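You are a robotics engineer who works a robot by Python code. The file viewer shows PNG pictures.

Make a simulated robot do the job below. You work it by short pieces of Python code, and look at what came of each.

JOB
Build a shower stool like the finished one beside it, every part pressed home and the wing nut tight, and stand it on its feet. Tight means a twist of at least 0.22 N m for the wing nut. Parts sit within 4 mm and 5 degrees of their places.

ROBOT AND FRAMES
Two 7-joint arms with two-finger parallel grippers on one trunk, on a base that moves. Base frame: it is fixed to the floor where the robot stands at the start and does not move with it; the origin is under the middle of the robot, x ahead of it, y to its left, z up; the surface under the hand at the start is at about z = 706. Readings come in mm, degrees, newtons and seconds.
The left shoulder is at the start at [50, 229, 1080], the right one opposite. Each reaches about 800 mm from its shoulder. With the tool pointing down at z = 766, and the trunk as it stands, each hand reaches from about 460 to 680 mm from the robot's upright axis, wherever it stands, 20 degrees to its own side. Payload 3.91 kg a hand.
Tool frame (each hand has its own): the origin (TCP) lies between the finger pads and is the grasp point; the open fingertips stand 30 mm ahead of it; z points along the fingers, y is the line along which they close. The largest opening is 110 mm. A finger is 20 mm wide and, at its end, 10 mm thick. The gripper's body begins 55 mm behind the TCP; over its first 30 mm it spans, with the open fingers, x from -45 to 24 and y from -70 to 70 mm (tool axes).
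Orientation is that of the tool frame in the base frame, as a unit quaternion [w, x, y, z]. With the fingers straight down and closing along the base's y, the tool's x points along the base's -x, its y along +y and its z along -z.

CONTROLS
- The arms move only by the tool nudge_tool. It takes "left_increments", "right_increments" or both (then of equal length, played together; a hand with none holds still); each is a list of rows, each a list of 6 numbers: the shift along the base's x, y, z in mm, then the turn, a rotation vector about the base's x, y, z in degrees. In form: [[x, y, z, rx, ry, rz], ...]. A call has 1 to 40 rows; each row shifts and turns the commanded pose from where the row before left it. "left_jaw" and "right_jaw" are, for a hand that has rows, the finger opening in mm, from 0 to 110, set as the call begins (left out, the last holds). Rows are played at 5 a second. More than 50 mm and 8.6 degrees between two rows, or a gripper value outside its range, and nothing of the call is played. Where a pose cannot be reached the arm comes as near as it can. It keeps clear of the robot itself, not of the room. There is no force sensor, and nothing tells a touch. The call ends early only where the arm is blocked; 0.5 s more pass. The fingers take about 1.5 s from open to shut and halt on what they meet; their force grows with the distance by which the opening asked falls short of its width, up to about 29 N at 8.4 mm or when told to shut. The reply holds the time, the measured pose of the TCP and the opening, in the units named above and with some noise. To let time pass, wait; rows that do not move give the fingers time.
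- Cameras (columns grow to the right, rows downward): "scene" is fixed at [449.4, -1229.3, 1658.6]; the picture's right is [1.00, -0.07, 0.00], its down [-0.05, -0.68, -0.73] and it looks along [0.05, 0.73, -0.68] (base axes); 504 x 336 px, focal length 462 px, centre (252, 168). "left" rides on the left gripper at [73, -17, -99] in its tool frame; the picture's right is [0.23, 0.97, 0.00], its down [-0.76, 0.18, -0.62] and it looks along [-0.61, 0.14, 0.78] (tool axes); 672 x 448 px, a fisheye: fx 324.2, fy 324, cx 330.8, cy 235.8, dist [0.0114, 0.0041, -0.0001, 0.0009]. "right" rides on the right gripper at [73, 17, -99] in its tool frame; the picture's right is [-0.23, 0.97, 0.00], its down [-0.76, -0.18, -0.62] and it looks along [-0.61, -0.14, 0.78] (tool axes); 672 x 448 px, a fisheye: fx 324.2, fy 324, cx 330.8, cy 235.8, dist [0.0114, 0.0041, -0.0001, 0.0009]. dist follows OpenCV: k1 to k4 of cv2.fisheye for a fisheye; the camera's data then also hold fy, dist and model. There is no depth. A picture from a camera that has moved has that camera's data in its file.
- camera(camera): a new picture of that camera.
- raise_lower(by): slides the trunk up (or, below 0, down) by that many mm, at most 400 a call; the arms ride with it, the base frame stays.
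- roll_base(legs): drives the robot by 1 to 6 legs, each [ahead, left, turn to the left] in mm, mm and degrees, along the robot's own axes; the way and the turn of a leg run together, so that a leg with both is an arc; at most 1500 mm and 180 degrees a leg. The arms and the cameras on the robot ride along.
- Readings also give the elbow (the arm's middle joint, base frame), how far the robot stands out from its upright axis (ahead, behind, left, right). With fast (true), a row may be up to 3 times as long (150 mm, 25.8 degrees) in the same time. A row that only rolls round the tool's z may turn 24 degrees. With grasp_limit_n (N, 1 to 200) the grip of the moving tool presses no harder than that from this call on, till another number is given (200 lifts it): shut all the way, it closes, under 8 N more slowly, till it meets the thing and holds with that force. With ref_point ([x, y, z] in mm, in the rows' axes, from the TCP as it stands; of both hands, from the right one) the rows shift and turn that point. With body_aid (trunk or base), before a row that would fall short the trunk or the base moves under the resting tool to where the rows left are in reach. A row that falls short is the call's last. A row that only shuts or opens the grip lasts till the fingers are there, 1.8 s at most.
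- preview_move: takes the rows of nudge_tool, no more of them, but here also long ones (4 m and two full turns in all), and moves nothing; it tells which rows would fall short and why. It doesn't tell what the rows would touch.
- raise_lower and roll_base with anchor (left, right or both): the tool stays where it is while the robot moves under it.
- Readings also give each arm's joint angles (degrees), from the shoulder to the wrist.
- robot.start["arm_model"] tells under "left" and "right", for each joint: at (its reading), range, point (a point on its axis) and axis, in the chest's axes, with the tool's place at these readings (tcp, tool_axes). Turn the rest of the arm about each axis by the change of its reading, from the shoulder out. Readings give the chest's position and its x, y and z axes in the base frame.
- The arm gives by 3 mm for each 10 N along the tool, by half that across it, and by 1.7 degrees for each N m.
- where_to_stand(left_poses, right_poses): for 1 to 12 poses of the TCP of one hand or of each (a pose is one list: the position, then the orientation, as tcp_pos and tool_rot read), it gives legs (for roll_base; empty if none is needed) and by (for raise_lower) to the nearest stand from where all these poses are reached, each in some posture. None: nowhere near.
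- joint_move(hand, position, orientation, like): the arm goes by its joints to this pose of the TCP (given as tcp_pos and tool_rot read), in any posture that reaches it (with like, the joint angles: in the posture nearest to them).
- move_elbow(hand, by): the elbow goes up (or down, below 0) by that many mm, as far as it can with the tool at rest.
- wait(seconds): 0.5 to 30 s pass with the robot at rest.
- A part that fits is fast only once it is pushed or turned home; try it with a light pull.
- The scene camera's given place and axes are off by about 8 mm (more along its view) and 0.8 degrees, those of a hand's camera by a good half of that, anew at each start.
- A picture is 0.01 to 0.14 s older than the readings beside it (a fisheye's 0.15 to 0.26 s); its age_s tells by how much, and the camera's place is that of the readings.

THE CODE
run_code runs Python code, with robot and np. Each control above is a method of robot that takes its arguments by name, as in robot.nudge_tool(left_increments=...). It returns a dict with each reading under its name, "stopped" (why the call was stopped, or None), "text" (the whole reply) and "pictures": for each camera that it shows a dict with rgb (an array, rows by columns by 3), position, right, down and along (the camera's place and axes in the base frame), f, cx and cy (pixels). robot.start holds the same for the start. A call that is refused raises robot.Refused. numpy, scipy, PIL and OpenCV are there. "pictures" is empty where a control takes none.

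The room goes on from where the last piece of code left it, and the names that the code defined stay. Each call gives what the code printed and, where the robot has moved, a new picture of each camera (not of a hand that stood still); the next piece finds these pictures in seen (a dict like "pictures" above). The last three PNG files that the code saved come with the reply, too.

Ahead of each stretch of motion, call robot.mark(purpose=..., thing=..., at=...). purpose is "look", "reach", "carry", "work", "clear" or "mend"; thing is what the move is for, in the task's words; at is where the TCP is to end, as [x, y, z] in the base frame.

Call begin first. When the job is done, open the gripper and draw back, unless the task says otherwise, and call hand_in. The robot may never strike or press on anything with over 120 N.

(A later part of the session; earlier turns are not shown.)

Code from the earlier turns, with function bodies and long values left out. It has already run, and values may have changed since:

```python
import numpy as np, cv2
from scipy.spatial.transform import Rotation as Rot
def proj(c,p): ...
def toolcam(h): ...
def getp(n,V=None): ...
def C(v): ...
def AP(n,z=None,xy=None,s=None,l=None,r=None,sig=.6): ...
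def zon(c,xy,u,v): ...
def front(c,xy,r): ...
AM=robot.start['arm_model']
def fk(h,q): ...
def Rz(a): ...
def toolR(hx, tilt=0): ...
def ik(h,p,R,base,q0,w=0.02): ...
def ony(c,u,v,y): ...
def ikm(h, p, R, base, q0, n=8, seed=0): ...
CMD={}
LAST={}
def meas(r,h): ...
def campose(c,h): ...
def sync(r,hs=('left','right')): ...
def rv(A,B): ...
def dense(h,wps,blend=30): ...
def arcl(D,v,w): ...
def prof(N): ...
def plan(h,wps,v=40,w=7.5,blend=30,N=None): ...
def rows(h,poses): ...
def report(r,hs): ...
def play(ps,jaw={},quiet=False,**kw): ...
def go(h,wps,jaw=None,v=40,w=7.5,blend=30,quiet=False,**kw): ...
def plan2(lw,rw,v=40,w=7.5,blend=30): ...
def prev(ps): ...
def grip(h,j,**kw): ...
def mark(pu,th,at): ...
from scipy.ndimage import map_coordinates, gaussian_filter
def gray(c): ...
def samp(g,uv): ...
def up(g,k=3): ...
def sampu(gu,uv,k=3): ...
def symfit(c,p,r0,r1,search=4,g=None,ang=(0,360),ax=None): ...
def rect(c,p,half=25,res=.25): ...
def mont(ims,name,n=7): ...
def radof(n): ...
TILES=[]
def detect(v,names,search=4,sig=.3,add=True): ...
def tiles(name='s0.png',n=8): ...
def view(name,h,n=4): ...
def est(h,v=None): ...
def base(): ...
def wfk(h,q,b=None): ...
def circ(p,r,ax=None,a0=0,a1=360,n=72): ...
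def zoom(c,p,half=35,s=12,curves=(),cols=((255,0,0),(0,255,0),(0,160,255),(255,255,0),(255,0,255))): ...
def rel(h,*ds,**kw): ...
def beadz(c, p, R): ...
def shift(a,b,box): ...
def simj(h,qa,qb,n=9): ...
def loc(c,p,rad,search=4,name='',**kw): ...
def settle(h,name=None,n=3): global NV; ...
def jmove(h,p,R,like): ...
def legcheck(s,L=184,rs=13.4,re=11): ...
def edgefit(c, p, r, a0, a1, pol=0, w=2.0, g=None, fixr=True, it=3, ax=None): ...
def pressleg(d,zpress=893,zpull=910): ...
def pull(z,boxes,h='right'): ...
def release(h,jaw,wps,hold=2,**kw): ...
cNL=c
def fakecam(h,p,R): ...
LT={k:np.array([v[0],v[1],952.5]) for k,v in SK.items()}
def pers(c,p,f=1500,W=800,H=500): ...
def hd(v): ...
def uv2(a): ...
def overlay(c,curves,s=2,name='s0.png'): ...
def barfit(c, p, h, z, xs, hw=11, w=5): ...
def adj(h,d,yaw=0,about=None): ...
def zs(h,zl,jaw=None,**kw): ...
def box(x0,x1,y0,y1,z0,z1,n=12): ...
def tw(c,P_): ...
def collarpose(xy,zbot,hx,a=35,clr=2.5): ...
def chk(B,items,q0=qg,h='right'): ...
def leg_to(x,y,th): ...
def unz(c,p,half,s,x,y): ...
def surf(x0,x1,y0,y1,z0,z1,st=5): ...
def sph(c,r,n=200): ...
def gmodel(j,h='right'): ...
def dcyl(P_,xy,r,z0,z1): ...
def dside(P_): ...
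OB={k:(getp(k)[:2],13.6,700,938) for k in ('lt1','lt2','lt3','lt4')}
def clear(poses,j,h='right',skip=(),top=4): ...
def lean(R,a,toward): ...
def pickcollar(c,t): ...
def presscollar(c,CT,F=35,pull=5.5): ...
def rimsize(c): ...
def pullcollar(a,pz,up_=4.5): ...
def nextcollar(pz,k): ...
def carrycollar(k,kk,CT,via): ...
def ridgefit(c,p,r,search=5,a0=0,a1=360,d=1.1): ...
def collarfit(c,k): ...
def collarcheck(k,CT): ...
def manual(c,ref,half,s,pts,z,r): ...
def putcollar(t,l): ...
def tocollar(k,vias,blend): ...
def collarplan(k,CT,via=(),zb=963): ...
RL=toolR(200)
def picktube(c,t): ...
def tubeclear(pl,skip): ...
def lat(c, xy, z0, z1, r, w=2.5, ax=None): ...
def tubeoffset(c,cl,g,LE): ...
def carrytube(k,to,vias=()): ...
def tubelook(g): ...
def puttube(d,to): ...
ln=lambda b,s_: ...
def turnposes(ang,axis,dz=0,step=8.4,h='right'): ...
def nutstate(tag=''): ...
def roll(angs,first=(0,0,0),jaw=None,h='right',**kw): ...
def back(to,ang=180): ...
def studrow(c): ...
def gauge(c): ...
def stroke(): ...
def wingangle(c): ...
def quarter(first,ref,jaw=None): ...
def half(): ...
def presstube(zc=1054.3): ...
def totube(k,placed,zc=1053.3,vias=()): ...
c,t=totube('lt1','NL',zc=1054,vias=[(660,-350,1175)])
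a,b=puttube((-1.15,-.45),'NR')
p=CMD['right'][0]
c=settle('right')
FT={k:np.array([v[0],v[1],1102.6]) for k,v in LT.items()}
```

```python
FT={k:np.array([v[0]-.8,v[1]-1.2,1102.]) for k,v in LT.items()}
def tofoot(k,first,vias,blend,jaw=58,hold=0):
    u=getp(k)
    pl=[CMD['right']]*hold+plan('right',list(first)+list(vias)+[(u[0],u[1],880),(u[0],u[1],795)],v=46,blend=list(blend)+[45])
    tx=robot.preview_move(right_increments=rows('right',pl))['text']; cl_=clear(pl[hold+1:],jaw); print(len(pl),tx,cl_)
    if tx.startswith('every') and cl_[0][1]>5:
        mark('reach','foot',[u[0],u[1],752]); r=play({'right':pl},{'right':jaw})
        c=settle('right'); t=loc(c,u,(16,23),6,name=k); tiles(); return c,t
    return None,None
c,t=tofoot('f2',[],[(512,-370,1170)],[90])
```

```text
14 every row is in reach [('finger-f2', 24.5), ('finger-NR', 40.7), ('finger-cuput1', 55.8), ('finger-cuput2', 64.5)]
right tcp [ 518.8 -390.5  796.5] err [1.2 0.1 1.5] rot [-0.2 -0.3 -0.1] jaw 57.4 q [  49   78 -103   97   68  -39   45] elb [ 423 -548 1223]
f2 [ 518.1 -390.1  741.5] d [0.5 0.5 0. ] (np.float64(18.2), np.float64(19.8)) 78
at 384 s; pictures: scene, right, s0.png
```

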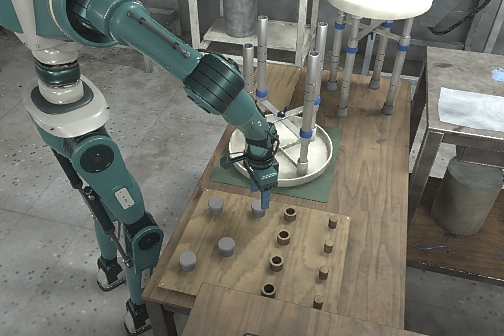

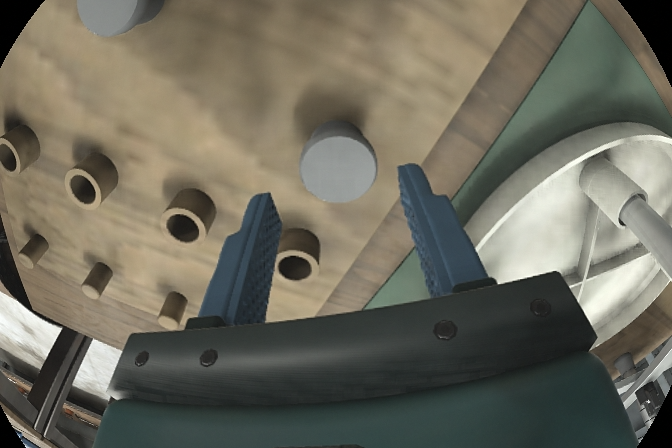

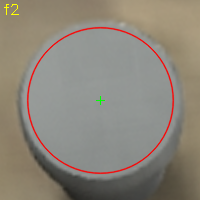

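```python
def pickfoot(c,t):
    d=t-c['tp']; p=CMD['right'][0]
    r=go('right',[(p[0]+d[0],p[1]+d[1],p[2]-8),(p[0]+d[0],p[1]+d[1],749.5)],v=18,blend=4); r=grip('right',0)
    c=settle('right'); z=(c['tp'][2]+LAST['right_tcp_pos'][2])/2-741.5; top=c['tp']+[0,0,-z]
    e=footfit(c,top); FTool=c['tR'].T@(e[0]-c['tp']); print('foot',e,FTool); return c,FTool
def footfit(c,top):
    p,sc,rr=symfit(c,top,17,22,3); return p,rr,sc
def carryfoot(k,to,FTool,vias,blend):
    p=CMD['right'][0]; g=FT[to]-RL@np.array([FTool[0],FTool[1],0]); del OB[k]
    pl=plan('right',[(p[0],p[1],830)]+list(vias)+[(g[0],g[1],1185),(g[0],g[1],1164)],v=46,blend=[30]+list(blend)+[14])
    tx=robot.preview_move(right_increments=rows('right',pl))['text']; cl_=clear(pl[1:],42); out={}
    for pp,R in pl[1:]:
        W=np.array([pp+R[:,2]*s_ for s_ in (8,25,44)])
        for kk,o in OB.items(): out[kk]=min(out.get(kk,1e9),dcyl(W,o[0],o[1]+20,o[2],o[3]).min())
    tc=sorted((round(float(v),1),kk) for kk,v in out.items())[:3]; print(len(pl),tx,cl_,tc)
    if tx.startswith('every') and cl_[0][1]>10 and tc[0][0]>12 and 36<LAST['right_gripper_width']<43:
        mark('carry','foot',[g[0],g[1],1120]); r=play({'right':pl}); return footlook(to,FTool)
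    return None,None
def footlook(to,FTool):
    c=settle('right'); cl=settle('left'); g=FT[to]; top=c['tp']+c['tR']@FTool; f=footfit(c,top); e=f[0]+c['tR'][:,2]*35.5; print('foot top',top,f,'end',e,'leg',g)
    for k in FT:
        u,v=proj(c,FT[k])
        if k!=to and 20<u<650 and 20<v<270: loc(c,FT[k]+[0,0,FOOTON.get(k,0)],(16,23) if k in FOOTON else (9,15),5,name=k)
    TILES.clear()
    mont([zoom(c,g+[0,0,10],55,7),zoom(c,g+[0,0,10],55,7,[circ(g,12.8),circ(e,17),circ(f[0],19.5),circ(g-[0,0,40],13.5,n=30)])],'s0.png',2)
    mont([zoom(cl,g,24,16),zoom(cl,g,24,16,[circ(g,12.8),circ(e,17)])],'s1.png',2)
    print(lat(c,g,1060,1095,13.5),lat(c,g,1060,1095,13.5)[0]@g[:2]); return c,cl
FOOTON={}
cf,FTool=pickfoot(c,t); mont([zoom(cf,cf['tp']+cf['tR']@FTool,60,7,[circ(cf['tp']+cf['tR']@FTool,19.5)])],'s2.png',1)
c,cl=carryfoot('f2','FL',FTool,[(540,-345,1185)],[60])
```

```text
right tcp [ 518.9 -390.3  750.2] err [ 1.  -0.8  0.7] rot [-0.2 -0.3 -0.1] jaw 57.4 q [  48   71 -108   89   69  -33   46] elb [ 434 -527 1197]
right tcp [ 518.8 -390.2  750.3] err [ 0.9 -0.7  0.8] rot [-0.2 -0.3 -0.1] jaw 40.3 q [  48   71 -108   89   69  -33   46] elb [ 434 -527 1197]
foot (array([ 519. , -393.2,  741.7]), (np.float64(19.2), np.float64(20.4)), np.float64(21.874446499821612)) [ 0.3 -1.3  9. ]
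19 every row is in reach [('finger-FL', 31.8), ('finger-FR', 52.1), ('finger-cuput1', 58.0), ('finger-cuput2', 73.3)] [(17.0, 'FL'), (38.8, 'FR'), (52.5, 'cuput1')]
right tcp [ 704.5  -82.1 1166.1] err [-1.6 -1.7  2.1] rot [-0.2 -0.3 -0.2] jaw 40.3 q [  91   32  -74   52   80 -103   34] elb [ 515 -306 1289]
foot top [ 703.6  -83.9 1157. ] (array([ 703.4,  -83. , 1157. ]), (np.float64(18.4), np.float64(19.6)), np.float64(57.32795947997511)) end [ 703.5  -83.1 1121.5] leg [ 706.2  -81.7 1102. ]
FR [ 656.3 -236.7 1102. ] d [0.8 2.3 0. ] (np.float64(11.6), np.float64(12.4)) 1051
(array([-0.2,  1. ]), np.float64(-185.62956186527342), np.float64(0.0)) -186.9795618652734
at 392 s; pictures: scene, right, s2.png, s0.png, s1.png
```

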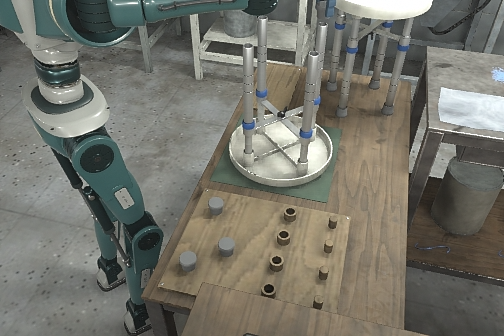

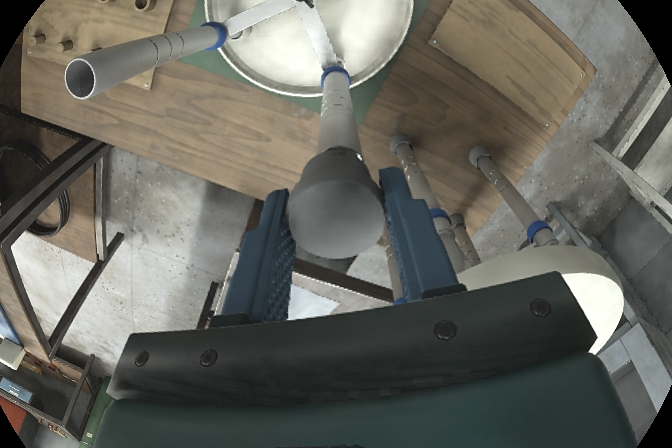

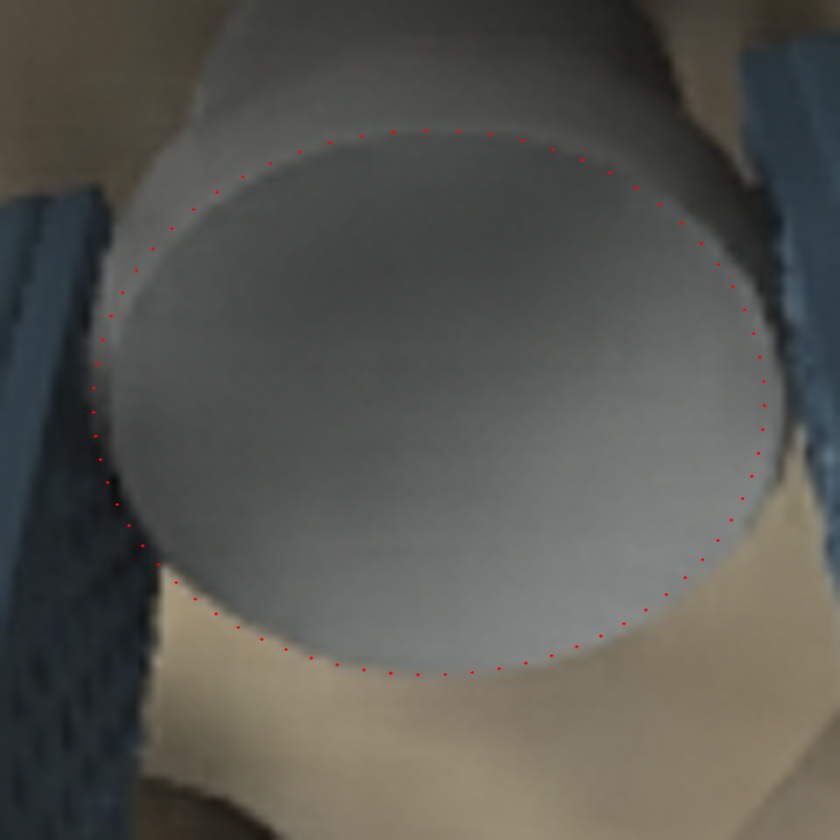

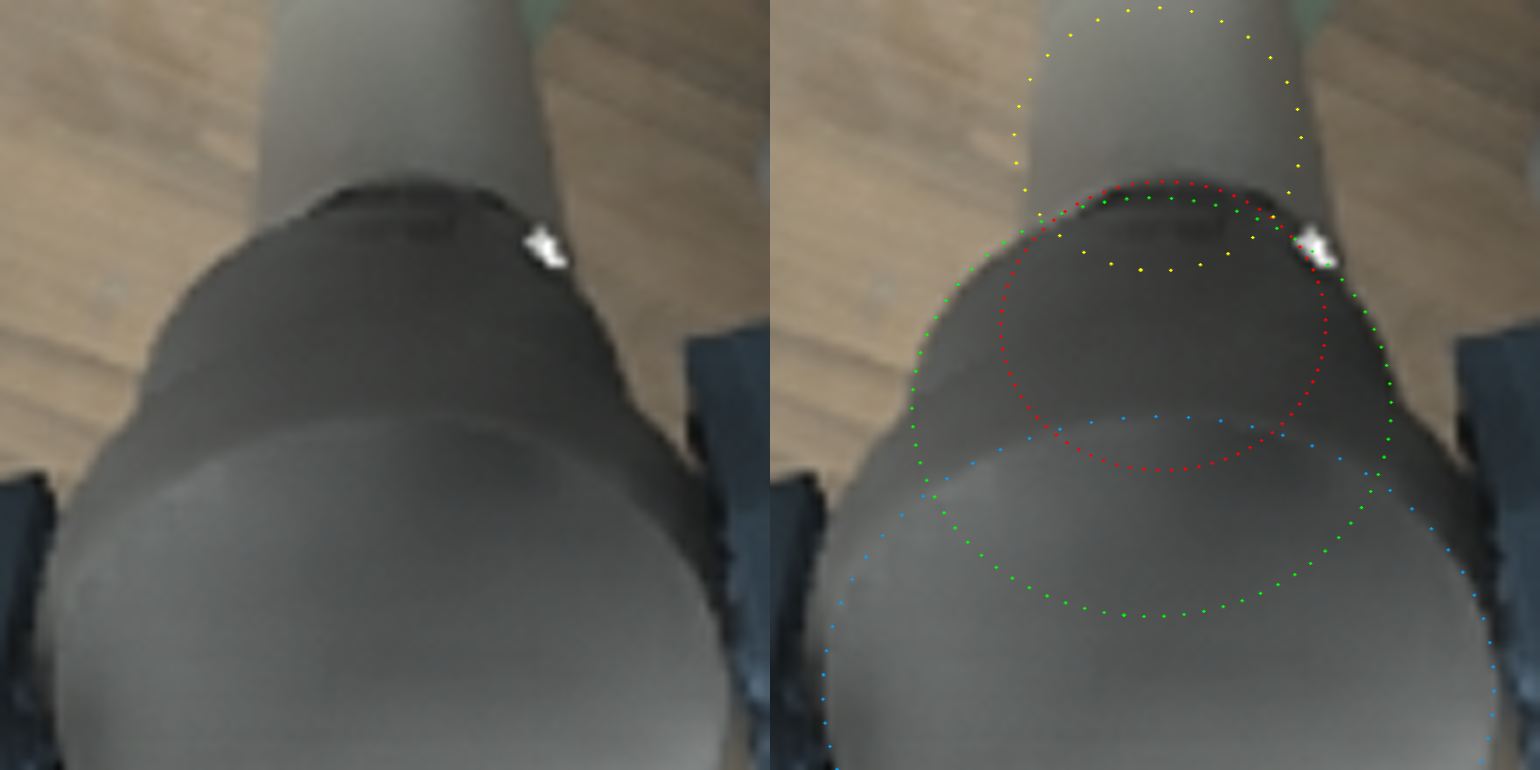

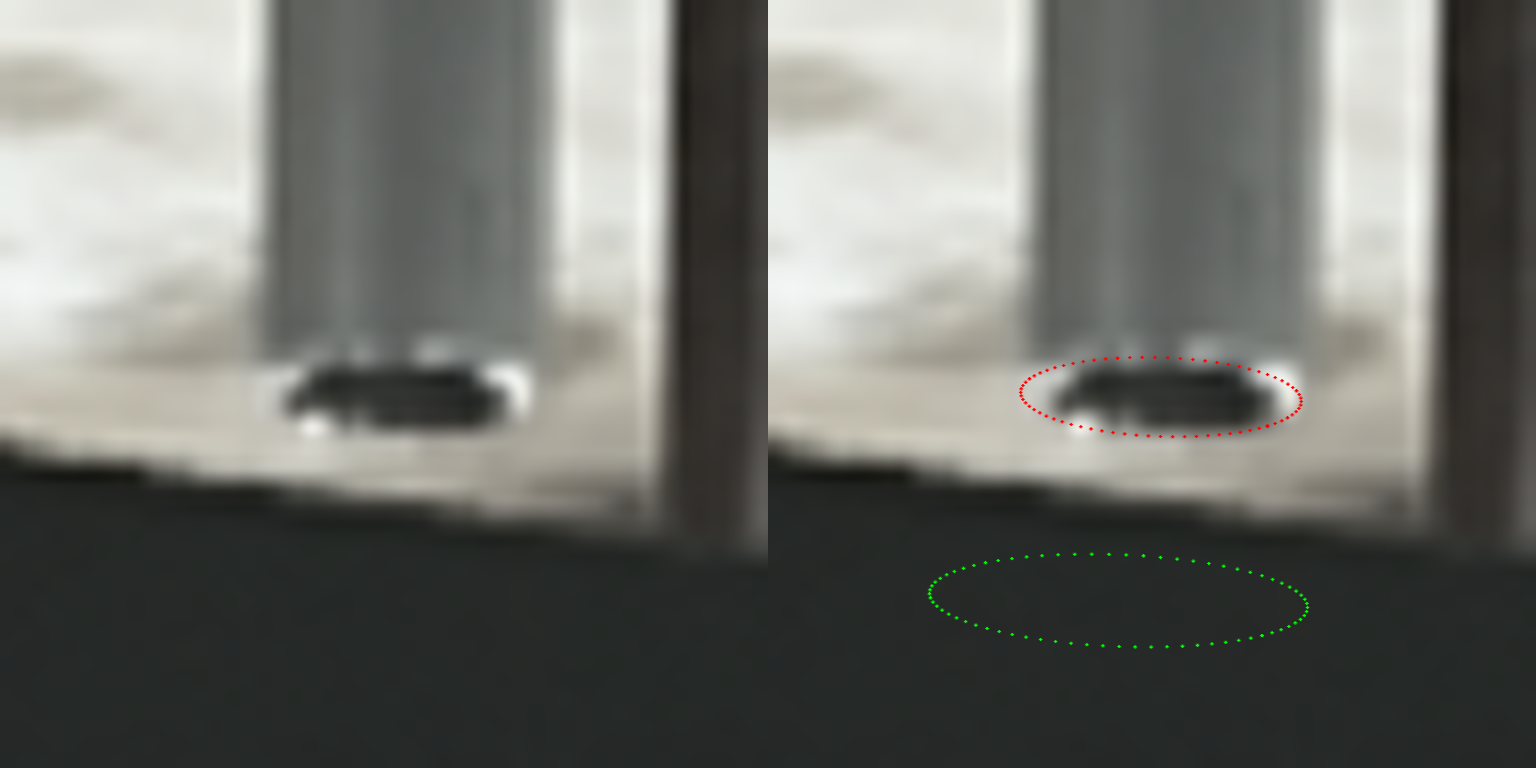

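```python
def startfoot(d,c,to):
    g=FT[to]; mark('work','foot',[g[0],g[1],1122]); dz=(c['tp'][2]-44.5)-1102+10
    r=rel('right',(d[0],d[1],-6),(0,0,-(dz-6)),v=7,blend=3); b=settle('right')
    print('foot moved in grip',shift(c,b,(290,170,388,262)),b['tp']); return b
cf1=c; b=startfoot((1.7,2.6),c,'FL')
```

```text
right tcp [ 707.9  -79.7 1136.5] err [ 0.1 -1.9  2. ] rot [-0.1 -0.1 -0.2] jaw 40.3 q [  88   32  -74   52   79 -100   33] elb [ 513 -304 1277]
foot moved in grip (0.09, 0.56) [ 706.4  -79.2 1134.7]
at 394 s; pictures: scene, right
```

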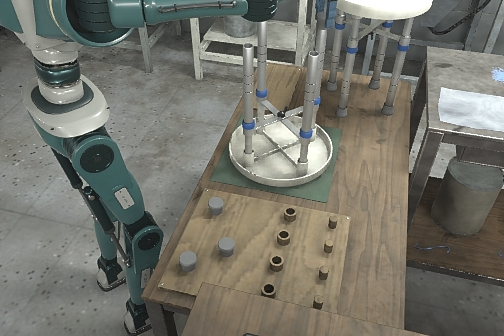

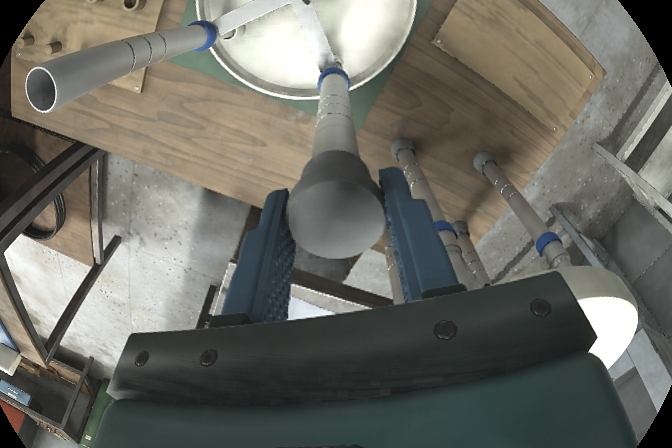

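```python
r=zs('right',[1129,1123,1118,1114,1111,1110]); a=settle('right'); print(a['tp'],'foot moved in grip',shift(cf1,a,(290,170,388,262)))
```

```text
right tcp [ 706.5  -77.4 1124.3] err [-1.3  0.4 14.3] rot [-0.  -0.5 -0.1] jaw 40.3 q [ 86  32 -74  52  79 -99  33] elb [ 513 -302 1270]
[ 705.8  -78.6 1124.5] foot moved in grip (0.11, 0.53)
at 396 s; pictures: scene, right
```

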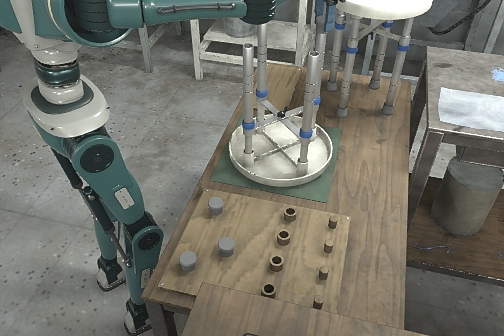

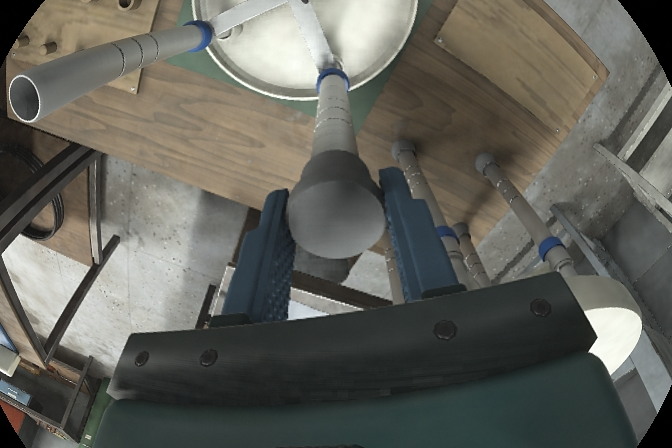

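```python
def pullfoot(a,zc):
    r=zs('right',[zc-5,zc+1,zc+5]); b=settle('right')
    print('z',a['tp'][2].round(1),b['tp'][2].round(1),'grooves',shift(a,b,(312,85,358,145)),'collar',shift(a,b,(312,60,356,95)),'foot',shift(a,b,(290,150,388,262))); return b
b=pullfoot(a,1123.5)
```

```text
right tcp [ 707.8  -78.1 1124.7] err [-0.  -0.3 -3.8] rot [-0.2  0.1 -0.1] jaw 40.3 q [  87   32  -74   52   79 -100   33] elb [ 513 -302 1270]
z 1124.5 1125.2 grooves (0.62, 1.48) collar (0.55, 1.4) foot (0.27, 0.47)
at 397 s; pictures: scene
```

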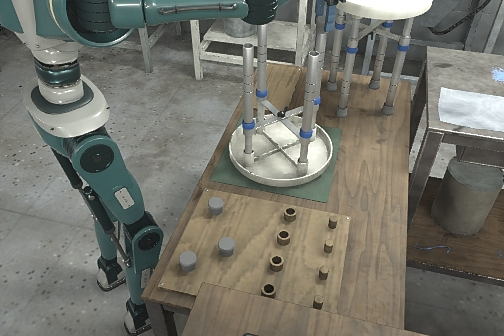

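```python
def footdone(to,zc=1123.5):
    r=zs('right',[zc+1.5,zc-1.2],quiet=True); FOOTON[to]=13.5; OB[to]=(LT[to][:2],13.6,700,1103); OB['F'+to]=(FT[to][:2],20.5,1080,1116); return CMD['right'][0]
p=footdone('FL'); FT['FR']=np.array([655.5,-237.5,1102])
c,t=tofoot('f3',[(p[0],p[1],1185)],[(520,-370,1180)],[18,110],hold=2)
if c is not None and np.linalg.norm(t-getp('f3'))<4:
    cf,FTool=pickfoot(c,t); FTool[1]=-.4
    c,cl=carryfoot('f3','FR',FTool,[(570,-375,1185)],[70])
```

```text
22 every row is in reach [('finger-f3', 24.5), ('finger-FFL', 26.0), ('finger-FL', 40.7), ('finger-FR', 50.3)]
right tcp [ 428.8 -516.1  795.2] err [ 1.2 -1.5  0.2] rot [ 0.   0.  -0.1] jaw 58.2 q [  67   93 -139  103   58  -21   45] elb [ 374 -600 1274]
f3 [ 427.1 -513.9  741.5] d [-0.5  0.7  0. ] (np.float64(21.0), np.float64(19.4)) 62
right tcp [ 428.8 -512.7  749.3] err [ 2.2  0.7 -0.2] rot [-0.1  0.1 -0.2] jaw 58.2 q [  53   82 -133   94   46  -13   65] elb [ 407 -568 1236]
right tcp [ 428.9 -512.8  749.2] err [ 2.3  0.6 -0.3] rot [-0.1 -0.  -0.2] jaw 40.2 q [  53   82 -133   94   46  -13   65] elb [ 407 -568 1236]
foot (array([ 426.1, -513.9,  742.9]), (np.float64(18.4), np.float64(19.6)), np.float64(23.186211605778176)) [ 1.3 -0.3  9.1]
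16 every row is in reach [('finger-FR', 31.7), ('finger-f4', 76.5), ('finger-f1', 93.2), ('finger-cuput3', 96.0)] [(17.0, 'FR'), (61.5, 'f4'), (98.2, 'cuput3')]
right tcp [ 657.1 -237.6 1166.4] err [ 0.5 -0.9  2.4] rot [-0.1 -0.  -0.1] jaw 40.2 q [  79   62  -62   88   84 -109   38] elb [ 485 -467 1266]
foot top [ 654.2 -237.3 1157.6] (array([ 655.4, -236.9, 1157.6]), (np.float64(18.4), np.float64(19.6)), np.float64(116.18586804590974)) end [ 655.4 -236.9 1122.1] leg [ 655.5 -237.5 1102. ]
FL [ 707.1  -78.  1115.5] d [0.9 3.7 0. ] (np.float64(22.2), np.float64(20.2)) 77
(array([-0.1,  1. ]), np.float64(-322.74131558588533), np.float64(-0.35)) -324.1413155858853
at 411 s; pictures: scene, right, s0.png, s1.png
```

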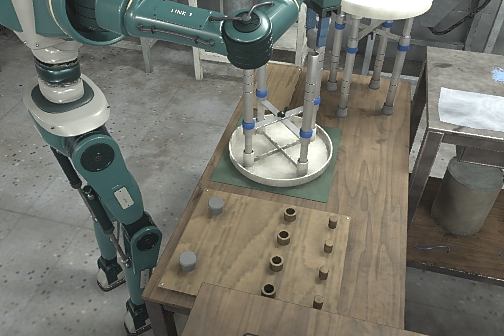

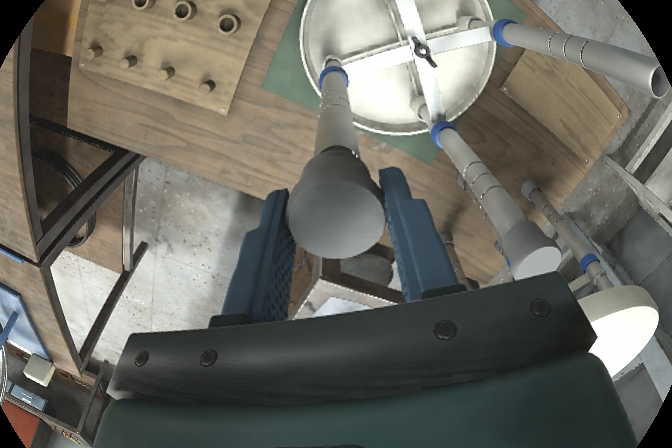

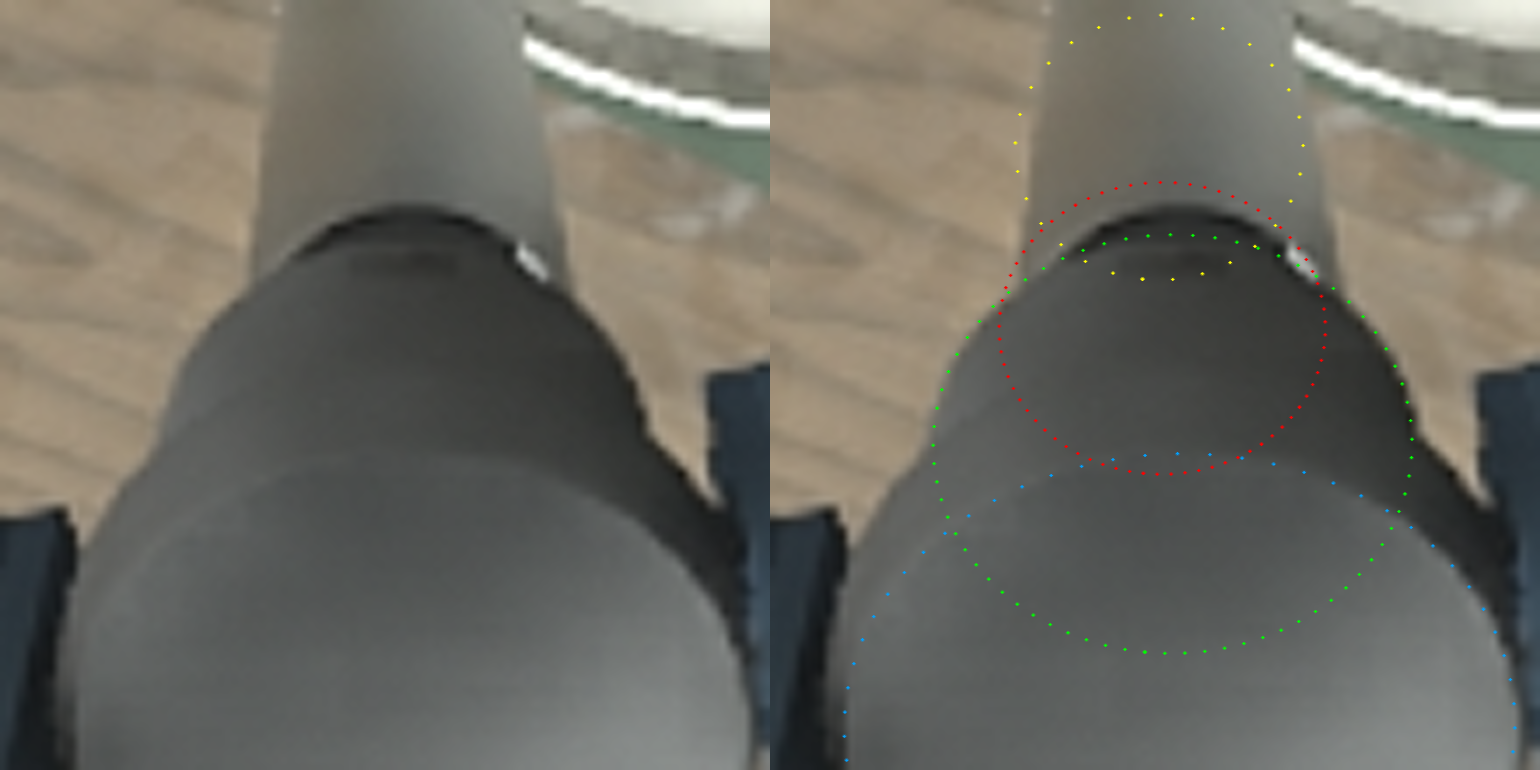

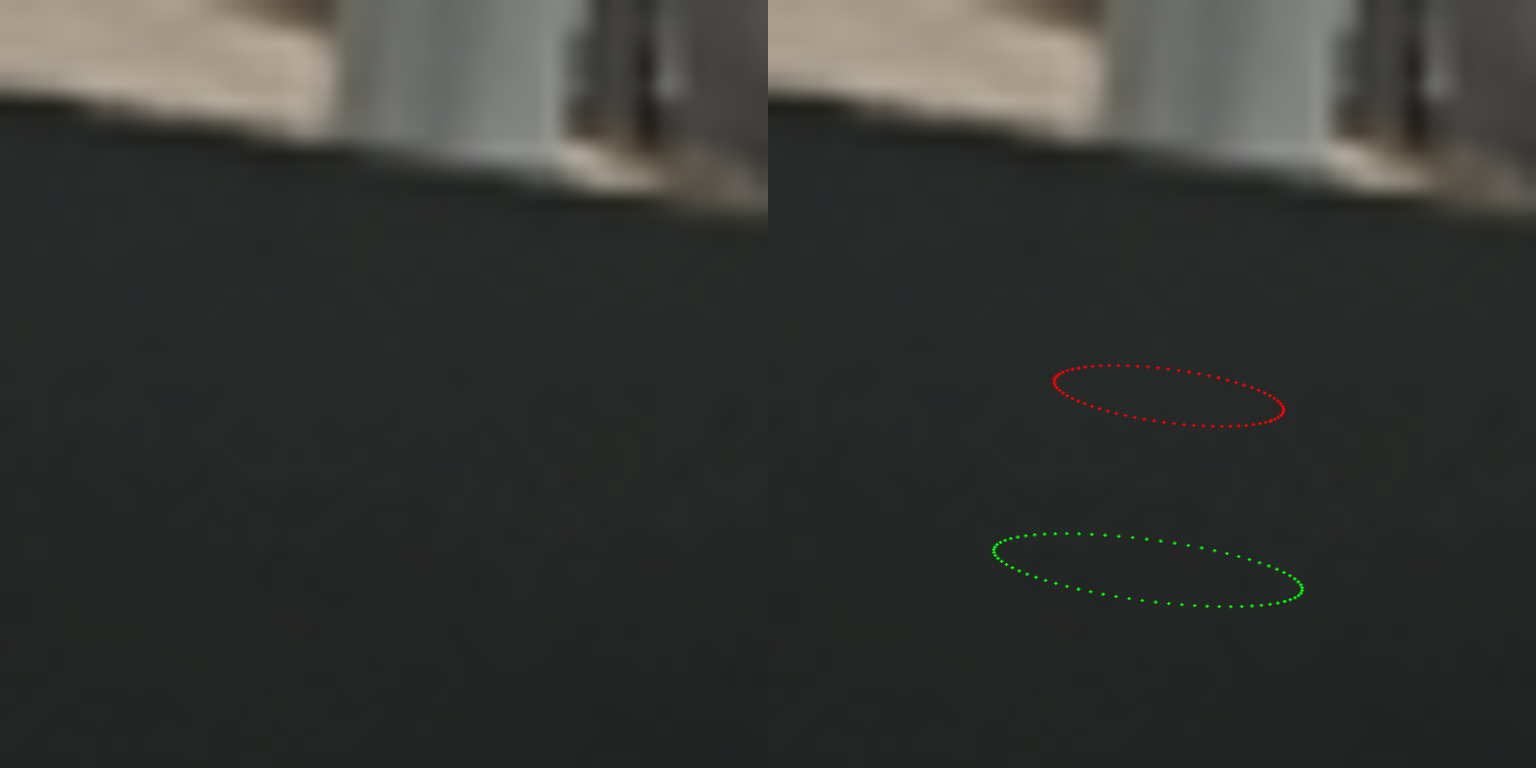

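```python
def legtop(c,to):
    g=FT[to]; n,v,w=lat(c,g,1065,1095,13.5,3.5); g2=g.copy(); g2[:2]+=n*(v-n@g[:2])
    d=c['position']-g2; d[2]=0; d/=np.linalg.norm(d); ss=np.arange(7,17,.05); gu=up(gray(c))
    I=np.mean([sampu(gu,proj(c,g2+ss[:,None]*d+k*np.array([*n,0]))) for k in (-1.5,-.75,0,.75,1.5)],0); G=np.gradient(gaussian_filter(I,3))
    g2=g2+d*(ss[G.argmax()]-11.5); print('leg top',g2,'w',w,'edge',round(G.max(),2)); return g2
print(legtop(cf1,'FL')); g2=legtop(c,'FR')
def putfoot(d,c,to):
    b=startfoot(d,c,to)
    if b['tp'][2]-CMD['right'][0][2]<3.5:
        r=zs('right',[1130,1124,1119,1115,1112,1111]); a=settle('right'); print(a['tp'],'foot moved in grip',shift(c,a,(290,170,388,262)))
        if a['tp'][2]<1127: return pullfoot(a,1123.5)
b=putfoot((.6,.9),c,'FR')
```

```text
leg top [ 705.   -80.7 1102. ] w 0.07 edge 1.38
[ 705.   -80.7 1102. ]
leg top [ 655.9 -236.  1102. ] w -0.42 edge 2.34
right tcp [ 657.7 -236.  1134. ] err [ 0.5 -0.2  0.2] rot [-0.1 -0.  -0.2] jaw 40.2 q [  75   63  -62   89   83 -104   38] elb [ 484 -472 1249]
foot moved in grip (-0.05, 0.45) [ 657.4 -237.2 1136. ]
right tcp [ 656.8 -236.3 1123.8] err [-0.4 -0.5 12.8] rot [ 0.2 -0.5 -0.2] jaw 40.2 q [  74   63  -62   89   82 -102   37] elb [ 481 -474 1247]
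[ 656.  -234.9 1125.8] foot moved in grip (-0.19, 0.38)
right tcp [ 659.  -235.9 1124.8] err [ 1.8 -0.1 -3.7] rot [ 0.1 -0.1 -0.2] jaw 40.2 q [  74   63  -62   89   82 -103   37] elb [ 481 -474 1247]
z 1125.8 1125.6 grooves (0.63, 1.71) collar (0.83, 1.46) foot (0.04, 0.32)
at 416 s; pictures: scene, right
```

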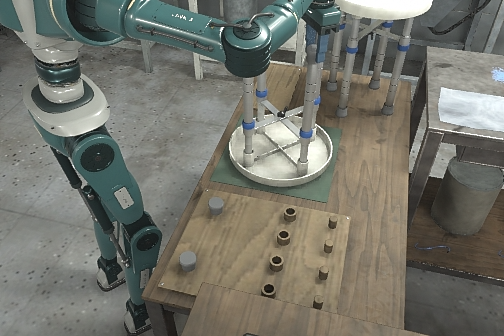

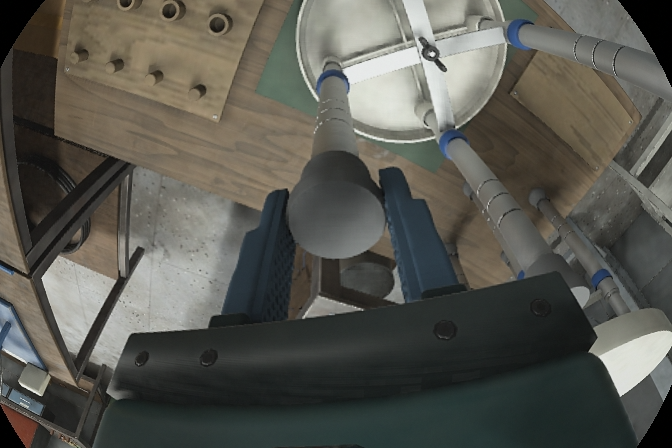

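```python
p=footdone('FR'); FT['NL']=np.array([549.5,-29.5,1102])
c,t=tofoot('f4',[(p[0],p[1],1180)],[(590,-350,1170)],[18,70],hold=2)
```

```text
19 every row is in reach [('finger-f4', 24.5), ('finger-FFR', 27.4), ('finger-FR', 42.0), ('body-side', 52.8)]
right tcp [ 334.1 -552.9  796. ] err [-0.1 -0.5  1. ] rot [-0.3 -0.3 -0.1] jaw 58.7 q [  59   96 -148  108    4  -16   95] elb [ 356 -609 1281]
f4 [ 334.  -551.5  741.5] d [-0.2  0.9  0. ] (np.float64(18.6), np.float64(19.8)) 51
at 422 s; pictures: scene, right, s0.png
```

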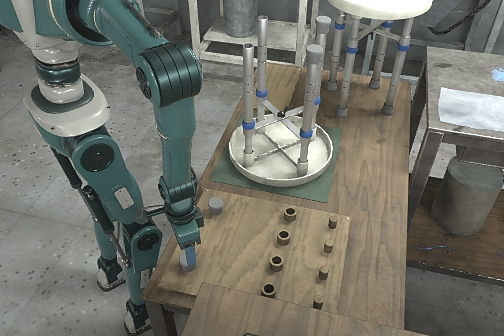

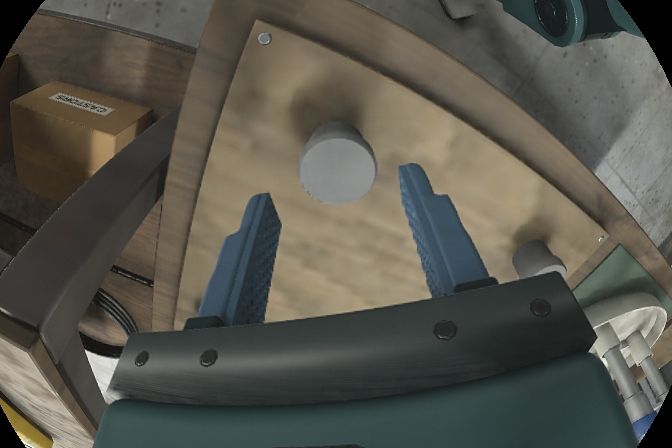

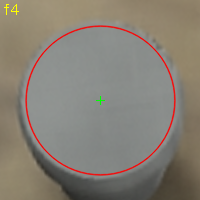

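```python
cf,FTool=pickfoot(c,t); FTool[1]=-.4
c,cl=carryfoot('f4','NL',FTool,[(560,-390,1195)],[80])
if c is not None: g2=legtop(c,'NL')
```

```text
right tcp [ 337.  -552.3  751.4] err [ 1.8 -0.6  1.9] rot [-0.3 -0.3 -0.1] jaw 58.7 q [  47   83 -144  100  -23  -17  133] elb [ 400 -572 1236]
right tcp [ 337.1 -552.3  751.5] err [ 1.9 -0.6  2. ] rot [-0.3 -0.2  0.2] jaw 40.3 q [  48   83 -144  100  -23  -17  132] elb [ 400 -572 1236]
foot (array([ 332.1, -553.6,  741.4]), (np.float64(17.6), np.float64(20.0)), np.float64(21.54246003658932)) [ 3.6 -0.7  9.9]
22 every row is in reach [('finger-NL', 31.9), ('body-side', 54.4), ('finger-NR', 62.4), ('finger-FFR', 75.0)] [(17.0, 'NL'), (48.1, 'NR'), (65.7, 'FFR')]
right tcp [ 553.4  -28.4 1166. ] err [ 0.6 -0.5  2. ] rot [-0.3 -0.2 -0.1] jaw 40.4 q [-66 147  68  87 110 -83  63] elb [ 498 -323 1383]
foot top [ 550.2  -30.5 1154.8] (array([ 552.5,  -29.7, 1154.8]), (np.float64(18.4), np.float64(19.6)), np.float64(65.69324131498655)) end [ 552.7  -29.8 1119.3] leg [ 549.5  -29.5 1102. ]
FR [ 660.7 -238.1 1115.5] d [ 5.2 -0.6  0. ] (np.float64(17.8), np.float64(21.4)) 83
NR [ 500.8 -188.  1102. ] d [ 1.2 -0.6  0. ] (np.float64(11.6), np.float64(12.4)) 1087
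(array([-0.1,  1. ]), np.float64(-110.31485953829812), np.float64(-0.05)) -109.01485953829811
leg top [ 548.6  -31.  1102. ] w -0.02 edge 2.8
at 431 s; pictures: scene, right, s0.png, s1.png
```

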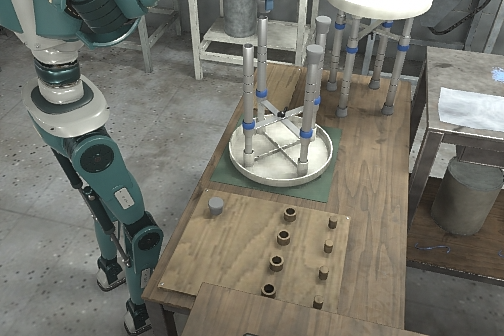

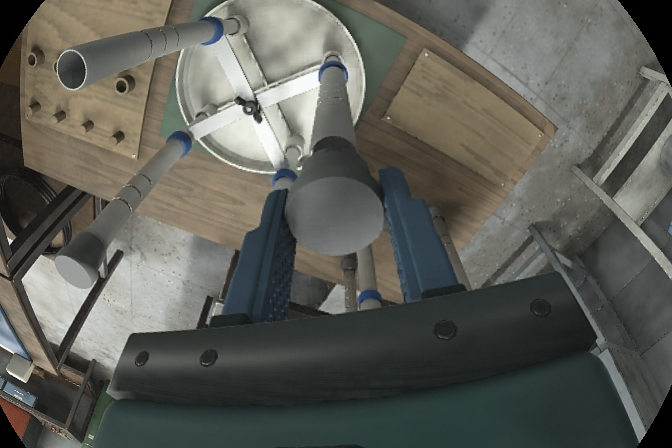

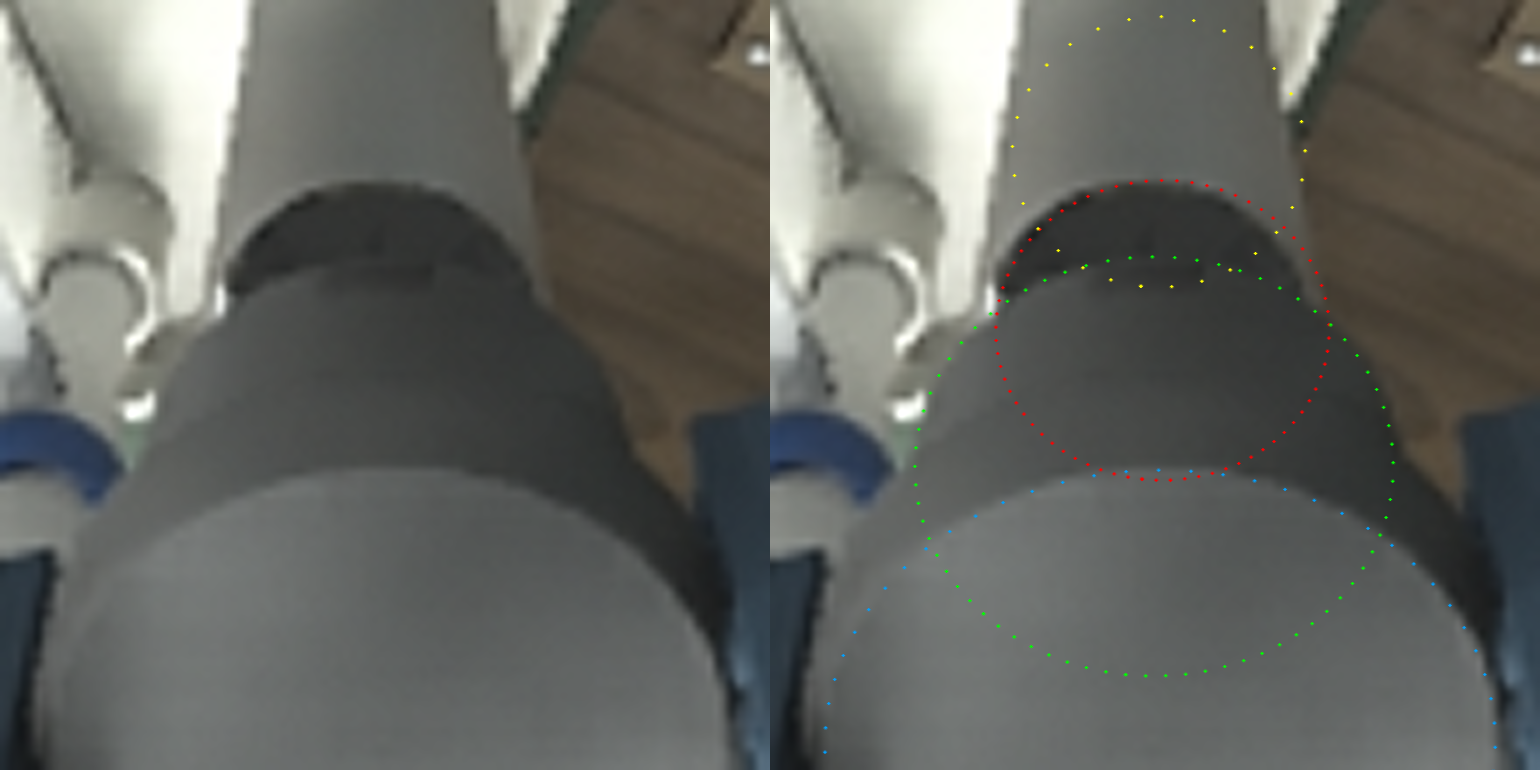

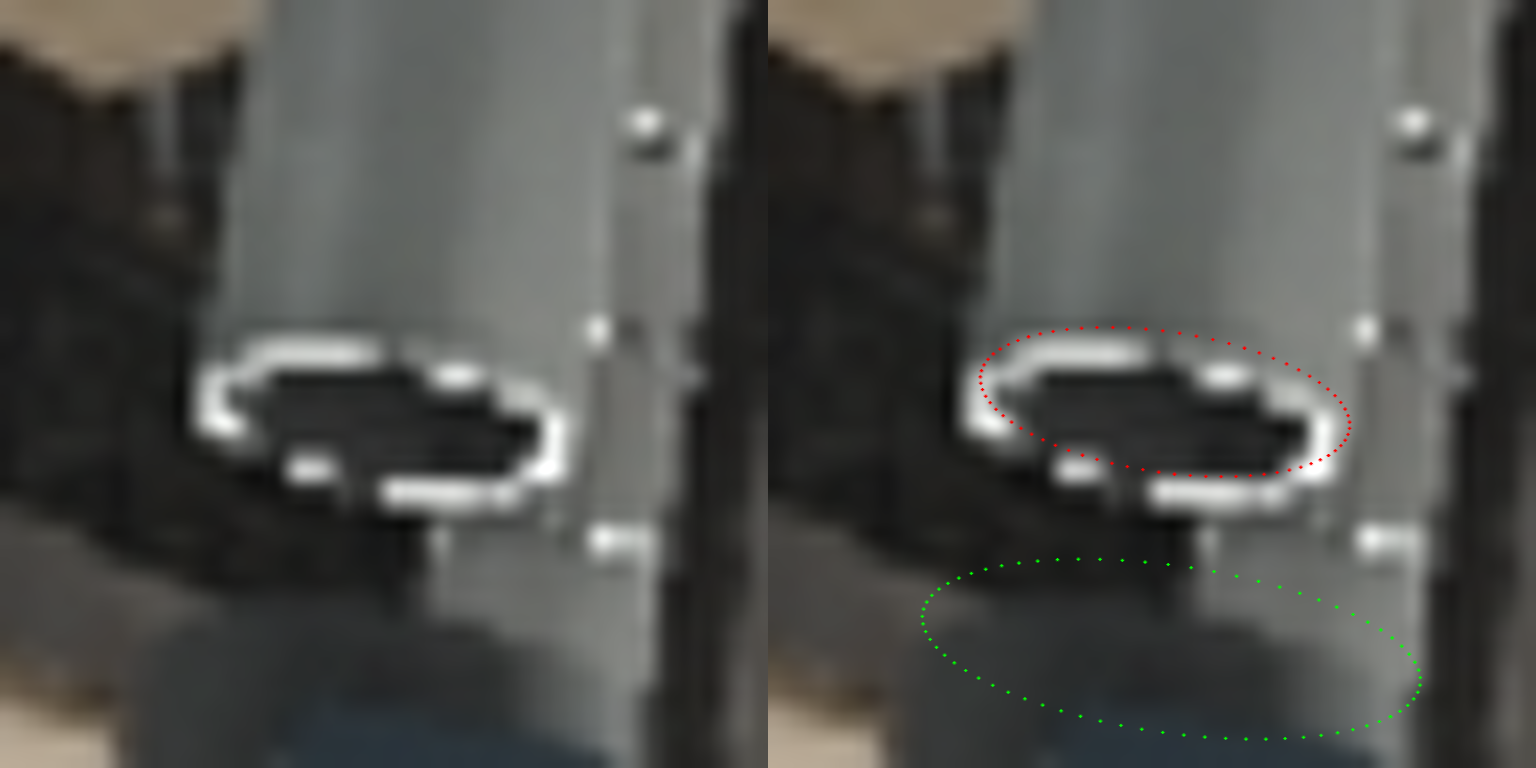

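```python
import inspect
p,R=CMD['right']
pl=plan('right',[(p[0]-4.1,p[1]-1.2,p[2]-6),(p[0]-4.1,p[1]-1.2,1135),(p[0]-4.1,p[1]-1.2,1111)],v=7,blend=3)
prev({'right':pl})
print(OB)
```

```text
right hand would fall short: row 7 (row 7: joint 1, 2 at its end (1 is at the shoulder); short by 7.0 mm and 0.0 degrees; another posture of the arm reaches the last pose; with body_aid the robot looks for a place from which the rows are in reach)
{'cuput1': (array([ 600.4, -409.8]), 17.5, 700, 731), 'cuput2': (array([ 574.4, -487.6]), 17.5, 700, 731), 'cuput3': (array([ 548.5, -565.4]), 17.5, 700, 731), 'cuput4': (array([ 522.5, -643.2]), 17.5, 700, 731), 'f1': (array([ 402.1, -374. ]), 20.5, 700, 742), 'FR': (array([ 656.3, -237.8]), 13.6, 700, 1103), 'FL': (array([707. , -80.5]), 13.6, 700, 1103), 'NL': (array([550.5, -28.9]), 13.6, 700, 1103), 'NR': (array([ 500.4, -186.2]), 13.6, 700, 1103), 'seat': ((599, -135), 162, 699, 738), 'model': ((921, 144), 162, 1065, 1112), 'peg3': (array([ 657.7, -602.3]), 12, 700, 740), 'peg4': (array([ 631.7, -680. ]), 12, 700, 740), 'FFL': (array([706.2, -81.7]), 20.5, 1080, 1116), 'FFR': (array([ 655.5, -237.5]), 20.5, 1080, 1116)}
at 431 s; pictures: scene
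```

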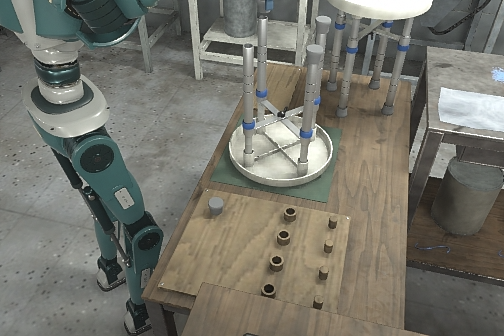

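```python
np.set_printoptions(precision=1,suppress=True,linewidth=200)
B=base(); q=np.array(LAST['right_joint angles']); print(B); print(wfk('right',q)[2])
rg=np.array(AM['right']['range']); print(rg.T)
def manifold(h,p,R,B,n=60,seed=1):
    rs=np.random.RandomState(seed); rg=np.array(AM[h]['range']); out=[]
    for k in range(n):
        q0=rg[:,0]+rs.rand(7)*(rg[:,1]-rg[:,0]); qq,e,el=ik(h,p,R,B,q0,w=.002)
        if e<.5: out.append((qq,el))
    return out
p,R=CMD['right']
for z in (1164,1111):
    o=manifold('right',np.array([549,-29,z]),R,B)
    o.sort(key=lambda t:(t[0][5]>0,t[0][1]))
    print(z)
    for qq,el in o: print('  ',np.round(qq).astype(int),np.round(el).astype(int))
```

```text
(33.8, -175.0, 34.1, 1281.3)
[[ 167.5 -283.3 1281.3]
 [ 203.6 -336.6 1281.3]
 [ 291.  -338.7 1313. ]
 [ 496.5 -324.  1384.1]
 [ 527.2 -231.  1379.5]
 [ 552.8  -30.2 1354.8]
 [ 553.2  -30.4 1299.8]]
[[ -66.  -23. -147.    2. -164. -115. -172.]
 [ 170.  147.  147.  144.  164.  115.  172.]]
1164
   [ 134   18 -147   88  140  -63   49] [ 438 -280 1477]
   [ 128   25 -134   88  127  -70   56] [ 465 -303 1446]
   [  77   30  -58   88   77 -115   65] [ 508 -300 1231]
   [  77   30  -58   88   77 -115   65] [ 508 -300 1231]
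   [  77   30  -58   88   77 -115   65] [ 508 -300 1231]
   [  80   31  -61   88   79 -113   66] [ 510 -305 1241]
   [  81   32  -64   88   81 -111   66] [ 511 -308 1249]
   [ 116   32 -115   88  112  -81   63] [ 493 -322 1393]
   [  84   33  -68   88   84 -109   67] [ 513 -312 1260]
   [101  35 -93  88  99 -94  66] [ 510 -326 1331]
   [ 97  35 -88  88  96 -97  67] [ 512 -325 1316]
   [-66 147  68  88 110 -83  63] [ 496 -324 1384]
   [-66 147  68  88 110 -83  63] [ 496 -324 1384]
   [-66 147  68  88 110 -83  63] [ 496 -324 1384]
   [-66 147  68  88 110 -83  63] [ 496 -324 1384]
   [ 134   18 -147   88  -40   63 -131] [ 438 -280 1477]
   [ 134   18 -147   88  -40   63 -131] [ 438 -280 1477]
   [ 130   22 -139   88  -48   67 -127] [ 455 -295 1459]
   [ 130   23 -138   88  -49   68 -126] [ 458 -297 1455]
   [ 128   24 -136   88  -51   69 -125] [ 462 -301 1449]
   [  77   30  -58   88 -103  115 -115] [ 508 -300 1231]
   [  82   32  -64   88  -98  111 -114] [ 511 -309 1251]
   [ 115   33 -114   88  -69   82 -117] [ 495 -323 1388]
   [ 105   35  -98   88  -78   91 -114] [ 507 -327 1346]
   [  97   35  -88   88  -84   97 -113] [ 512 -325 1316]
   [ 100   35  -92   88  -82   94 -114] [ 511 -326 1328]
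   [ -66  147   68   88  -70   83 -117] [ 496 -324 1384]
   [ -66  147   68   88  -70   83 -117] [ 496 -324 1384]
   [ -66  147   68   88  -70   83 -117] [ 496 -324 1384]
   [ -66  147   68   88  -70   83 -117] [ 496 -324 1384]
   [ -66  147   68   88  -70   83 -117] [ 496 -324 1384]
1111
   [ 128   18 -147   89  135  -57   52] [ 454 -271 1452]
   [ 120   27 -131   89  119  -67   60] [ 485 -302 1409]
   [  67   28  -51   89   67 -115   63] [ 495 -300 1181]
   [  67   28  -51   89   67 -115   63] [ 495 -300 1181]
   [  75   33  -64   89   76 -107   65] [ 507 -315 1218]
   [  75   33  -64   89   76 -107   66] [ 507 -315 1219]
   [  78   34  -69   89   79 -104   66] [ 510 -319 1232]
   [  79   34  -71   89   81 -103   66] [ 511 -321 1238]
   [ 105   34 -109   89  103  -80   66] [ 507 -323 1346]
   [ 105   35 -108   89  102  -81   66] [ 508 -324 1343]
   [  80   35  -73   89   82 -102   67] [ 511 -322 1243]
   [ 96  36 -95  89  95 -88  67] [ 513 -328 1307]
   [ 93  36 -90  89  92 -91  67] [ 514 -328 1293]
   [ 128   18 -147   89  -45   57 -128] [ 454 -271 1452]
   [ 125   23 -140   89  -53   61 -124] [ 469 -286 1434]
   [  67   28  -51   89 -113  115 -117] [ 495 -300 1181]
   [  79   34  -71   89  -99  103 -114] [ 511 -320 1237]
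   [ 102   35 -104   89  -80   83 -114] [ 510 -325 1333]
   [ 102   35 -104   89  -80   84 -114] [ 510 -326 1331]
   [  98   36  -98   89  -84   87 -113] [ 512 -327 1314]
   [  93   36  -91   89  -87   91 -113] [ 514 -328 1296]
at 431 s; pictures: none, as the robot has not moved
```

```python
for dz in (0,-30,-60,-80,-100):
    B2=(B[0],B[1],B[2],B[3]+dz)
    for z in (1190,1164,1135,1111):
        o=ikm('right',np.array([549,-29,z]),R,B2,q,1); print(dz,z,np.round(o[0]).astype(int),o[1],o[2],np.round(o[3]))
```

```text
0 1190 [-65 147  71  86 111 -87  63] 0.0 0 [ 494. -325. 1390.]
0 1164 [-66 147  68  88 111 -83  63] 0.0 0 [ 496. -324. 1384.]
0 1135 [-66 147  63  90 111 -77  64] 2.8 0 [ 497. -324. 1383.]
0 1111 [-66 147  59  91 110 -72  64] 6.6 0 [ 497. -324. 1381.]
-30 1190 [-65 147  76  84 110 -92  63] 0.1 0 [ 494. -324. 1361.]
-30 1164 [-65 147  71  86 111 -87  63] 0.0 0 [ 494. -325. 1361.]
-30 1135 [-66 147  68  88 111 -83  63] 0.0 0 [ 496. -324. 1355.]
-30 1111 [-66 147  64  89 111 -78  64] 2.1 0 [ 497. -324. 1353.]
-60 1190 [-66 147  83  82 109 -98  63] 2.0 0 [ 495. -323. 1329.]
-60 1164 [-65 147  77  84 110 -93  63] 0.1 0 [ 494. -324. 1330.]
-60 1135 [-65 147  71  86 111 -87  63] 0.0 0 [ 494. -325. 1331.]
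-60 1111 [-66 147  68  87 111 -84  63] 0.0 0 [ 496. -324. 1326.]
-80 1190 [ -66  147   86   81  109 -101   63] 4.7 0 [ 494. -324. 1310.]
-80 1164 [-66 147  82  82 109 -97  63] 1.3 0 [ 495. -323. 1309.]
-80 1135 [-65 147  75  84 111 -91  63] 0.1 0 [ 494. -324. 1311.]
-80 1111 [-65 147  71  86 111 -87  63] 0.0 0 [ 494. -325. 1310.]
-100 1190 [ -66  147   89   80  108 -104   63] 8.2 0 [ 494. -324. 1291.]
-100 1164 [ -66  147   85   81  109 -100   63] 3.8 0 [ 494. -323. 1290.]
-100 1135 [-66 147  80  83 109 -96  63] 0.5 0 [ 495. -323. 1288.]
-100 1111 [-65 147  74  85 111 -90  63] 0.1 0 [ 494. -325. 1291.]
at 431 s; pictures: none, as the robot has not moved
```

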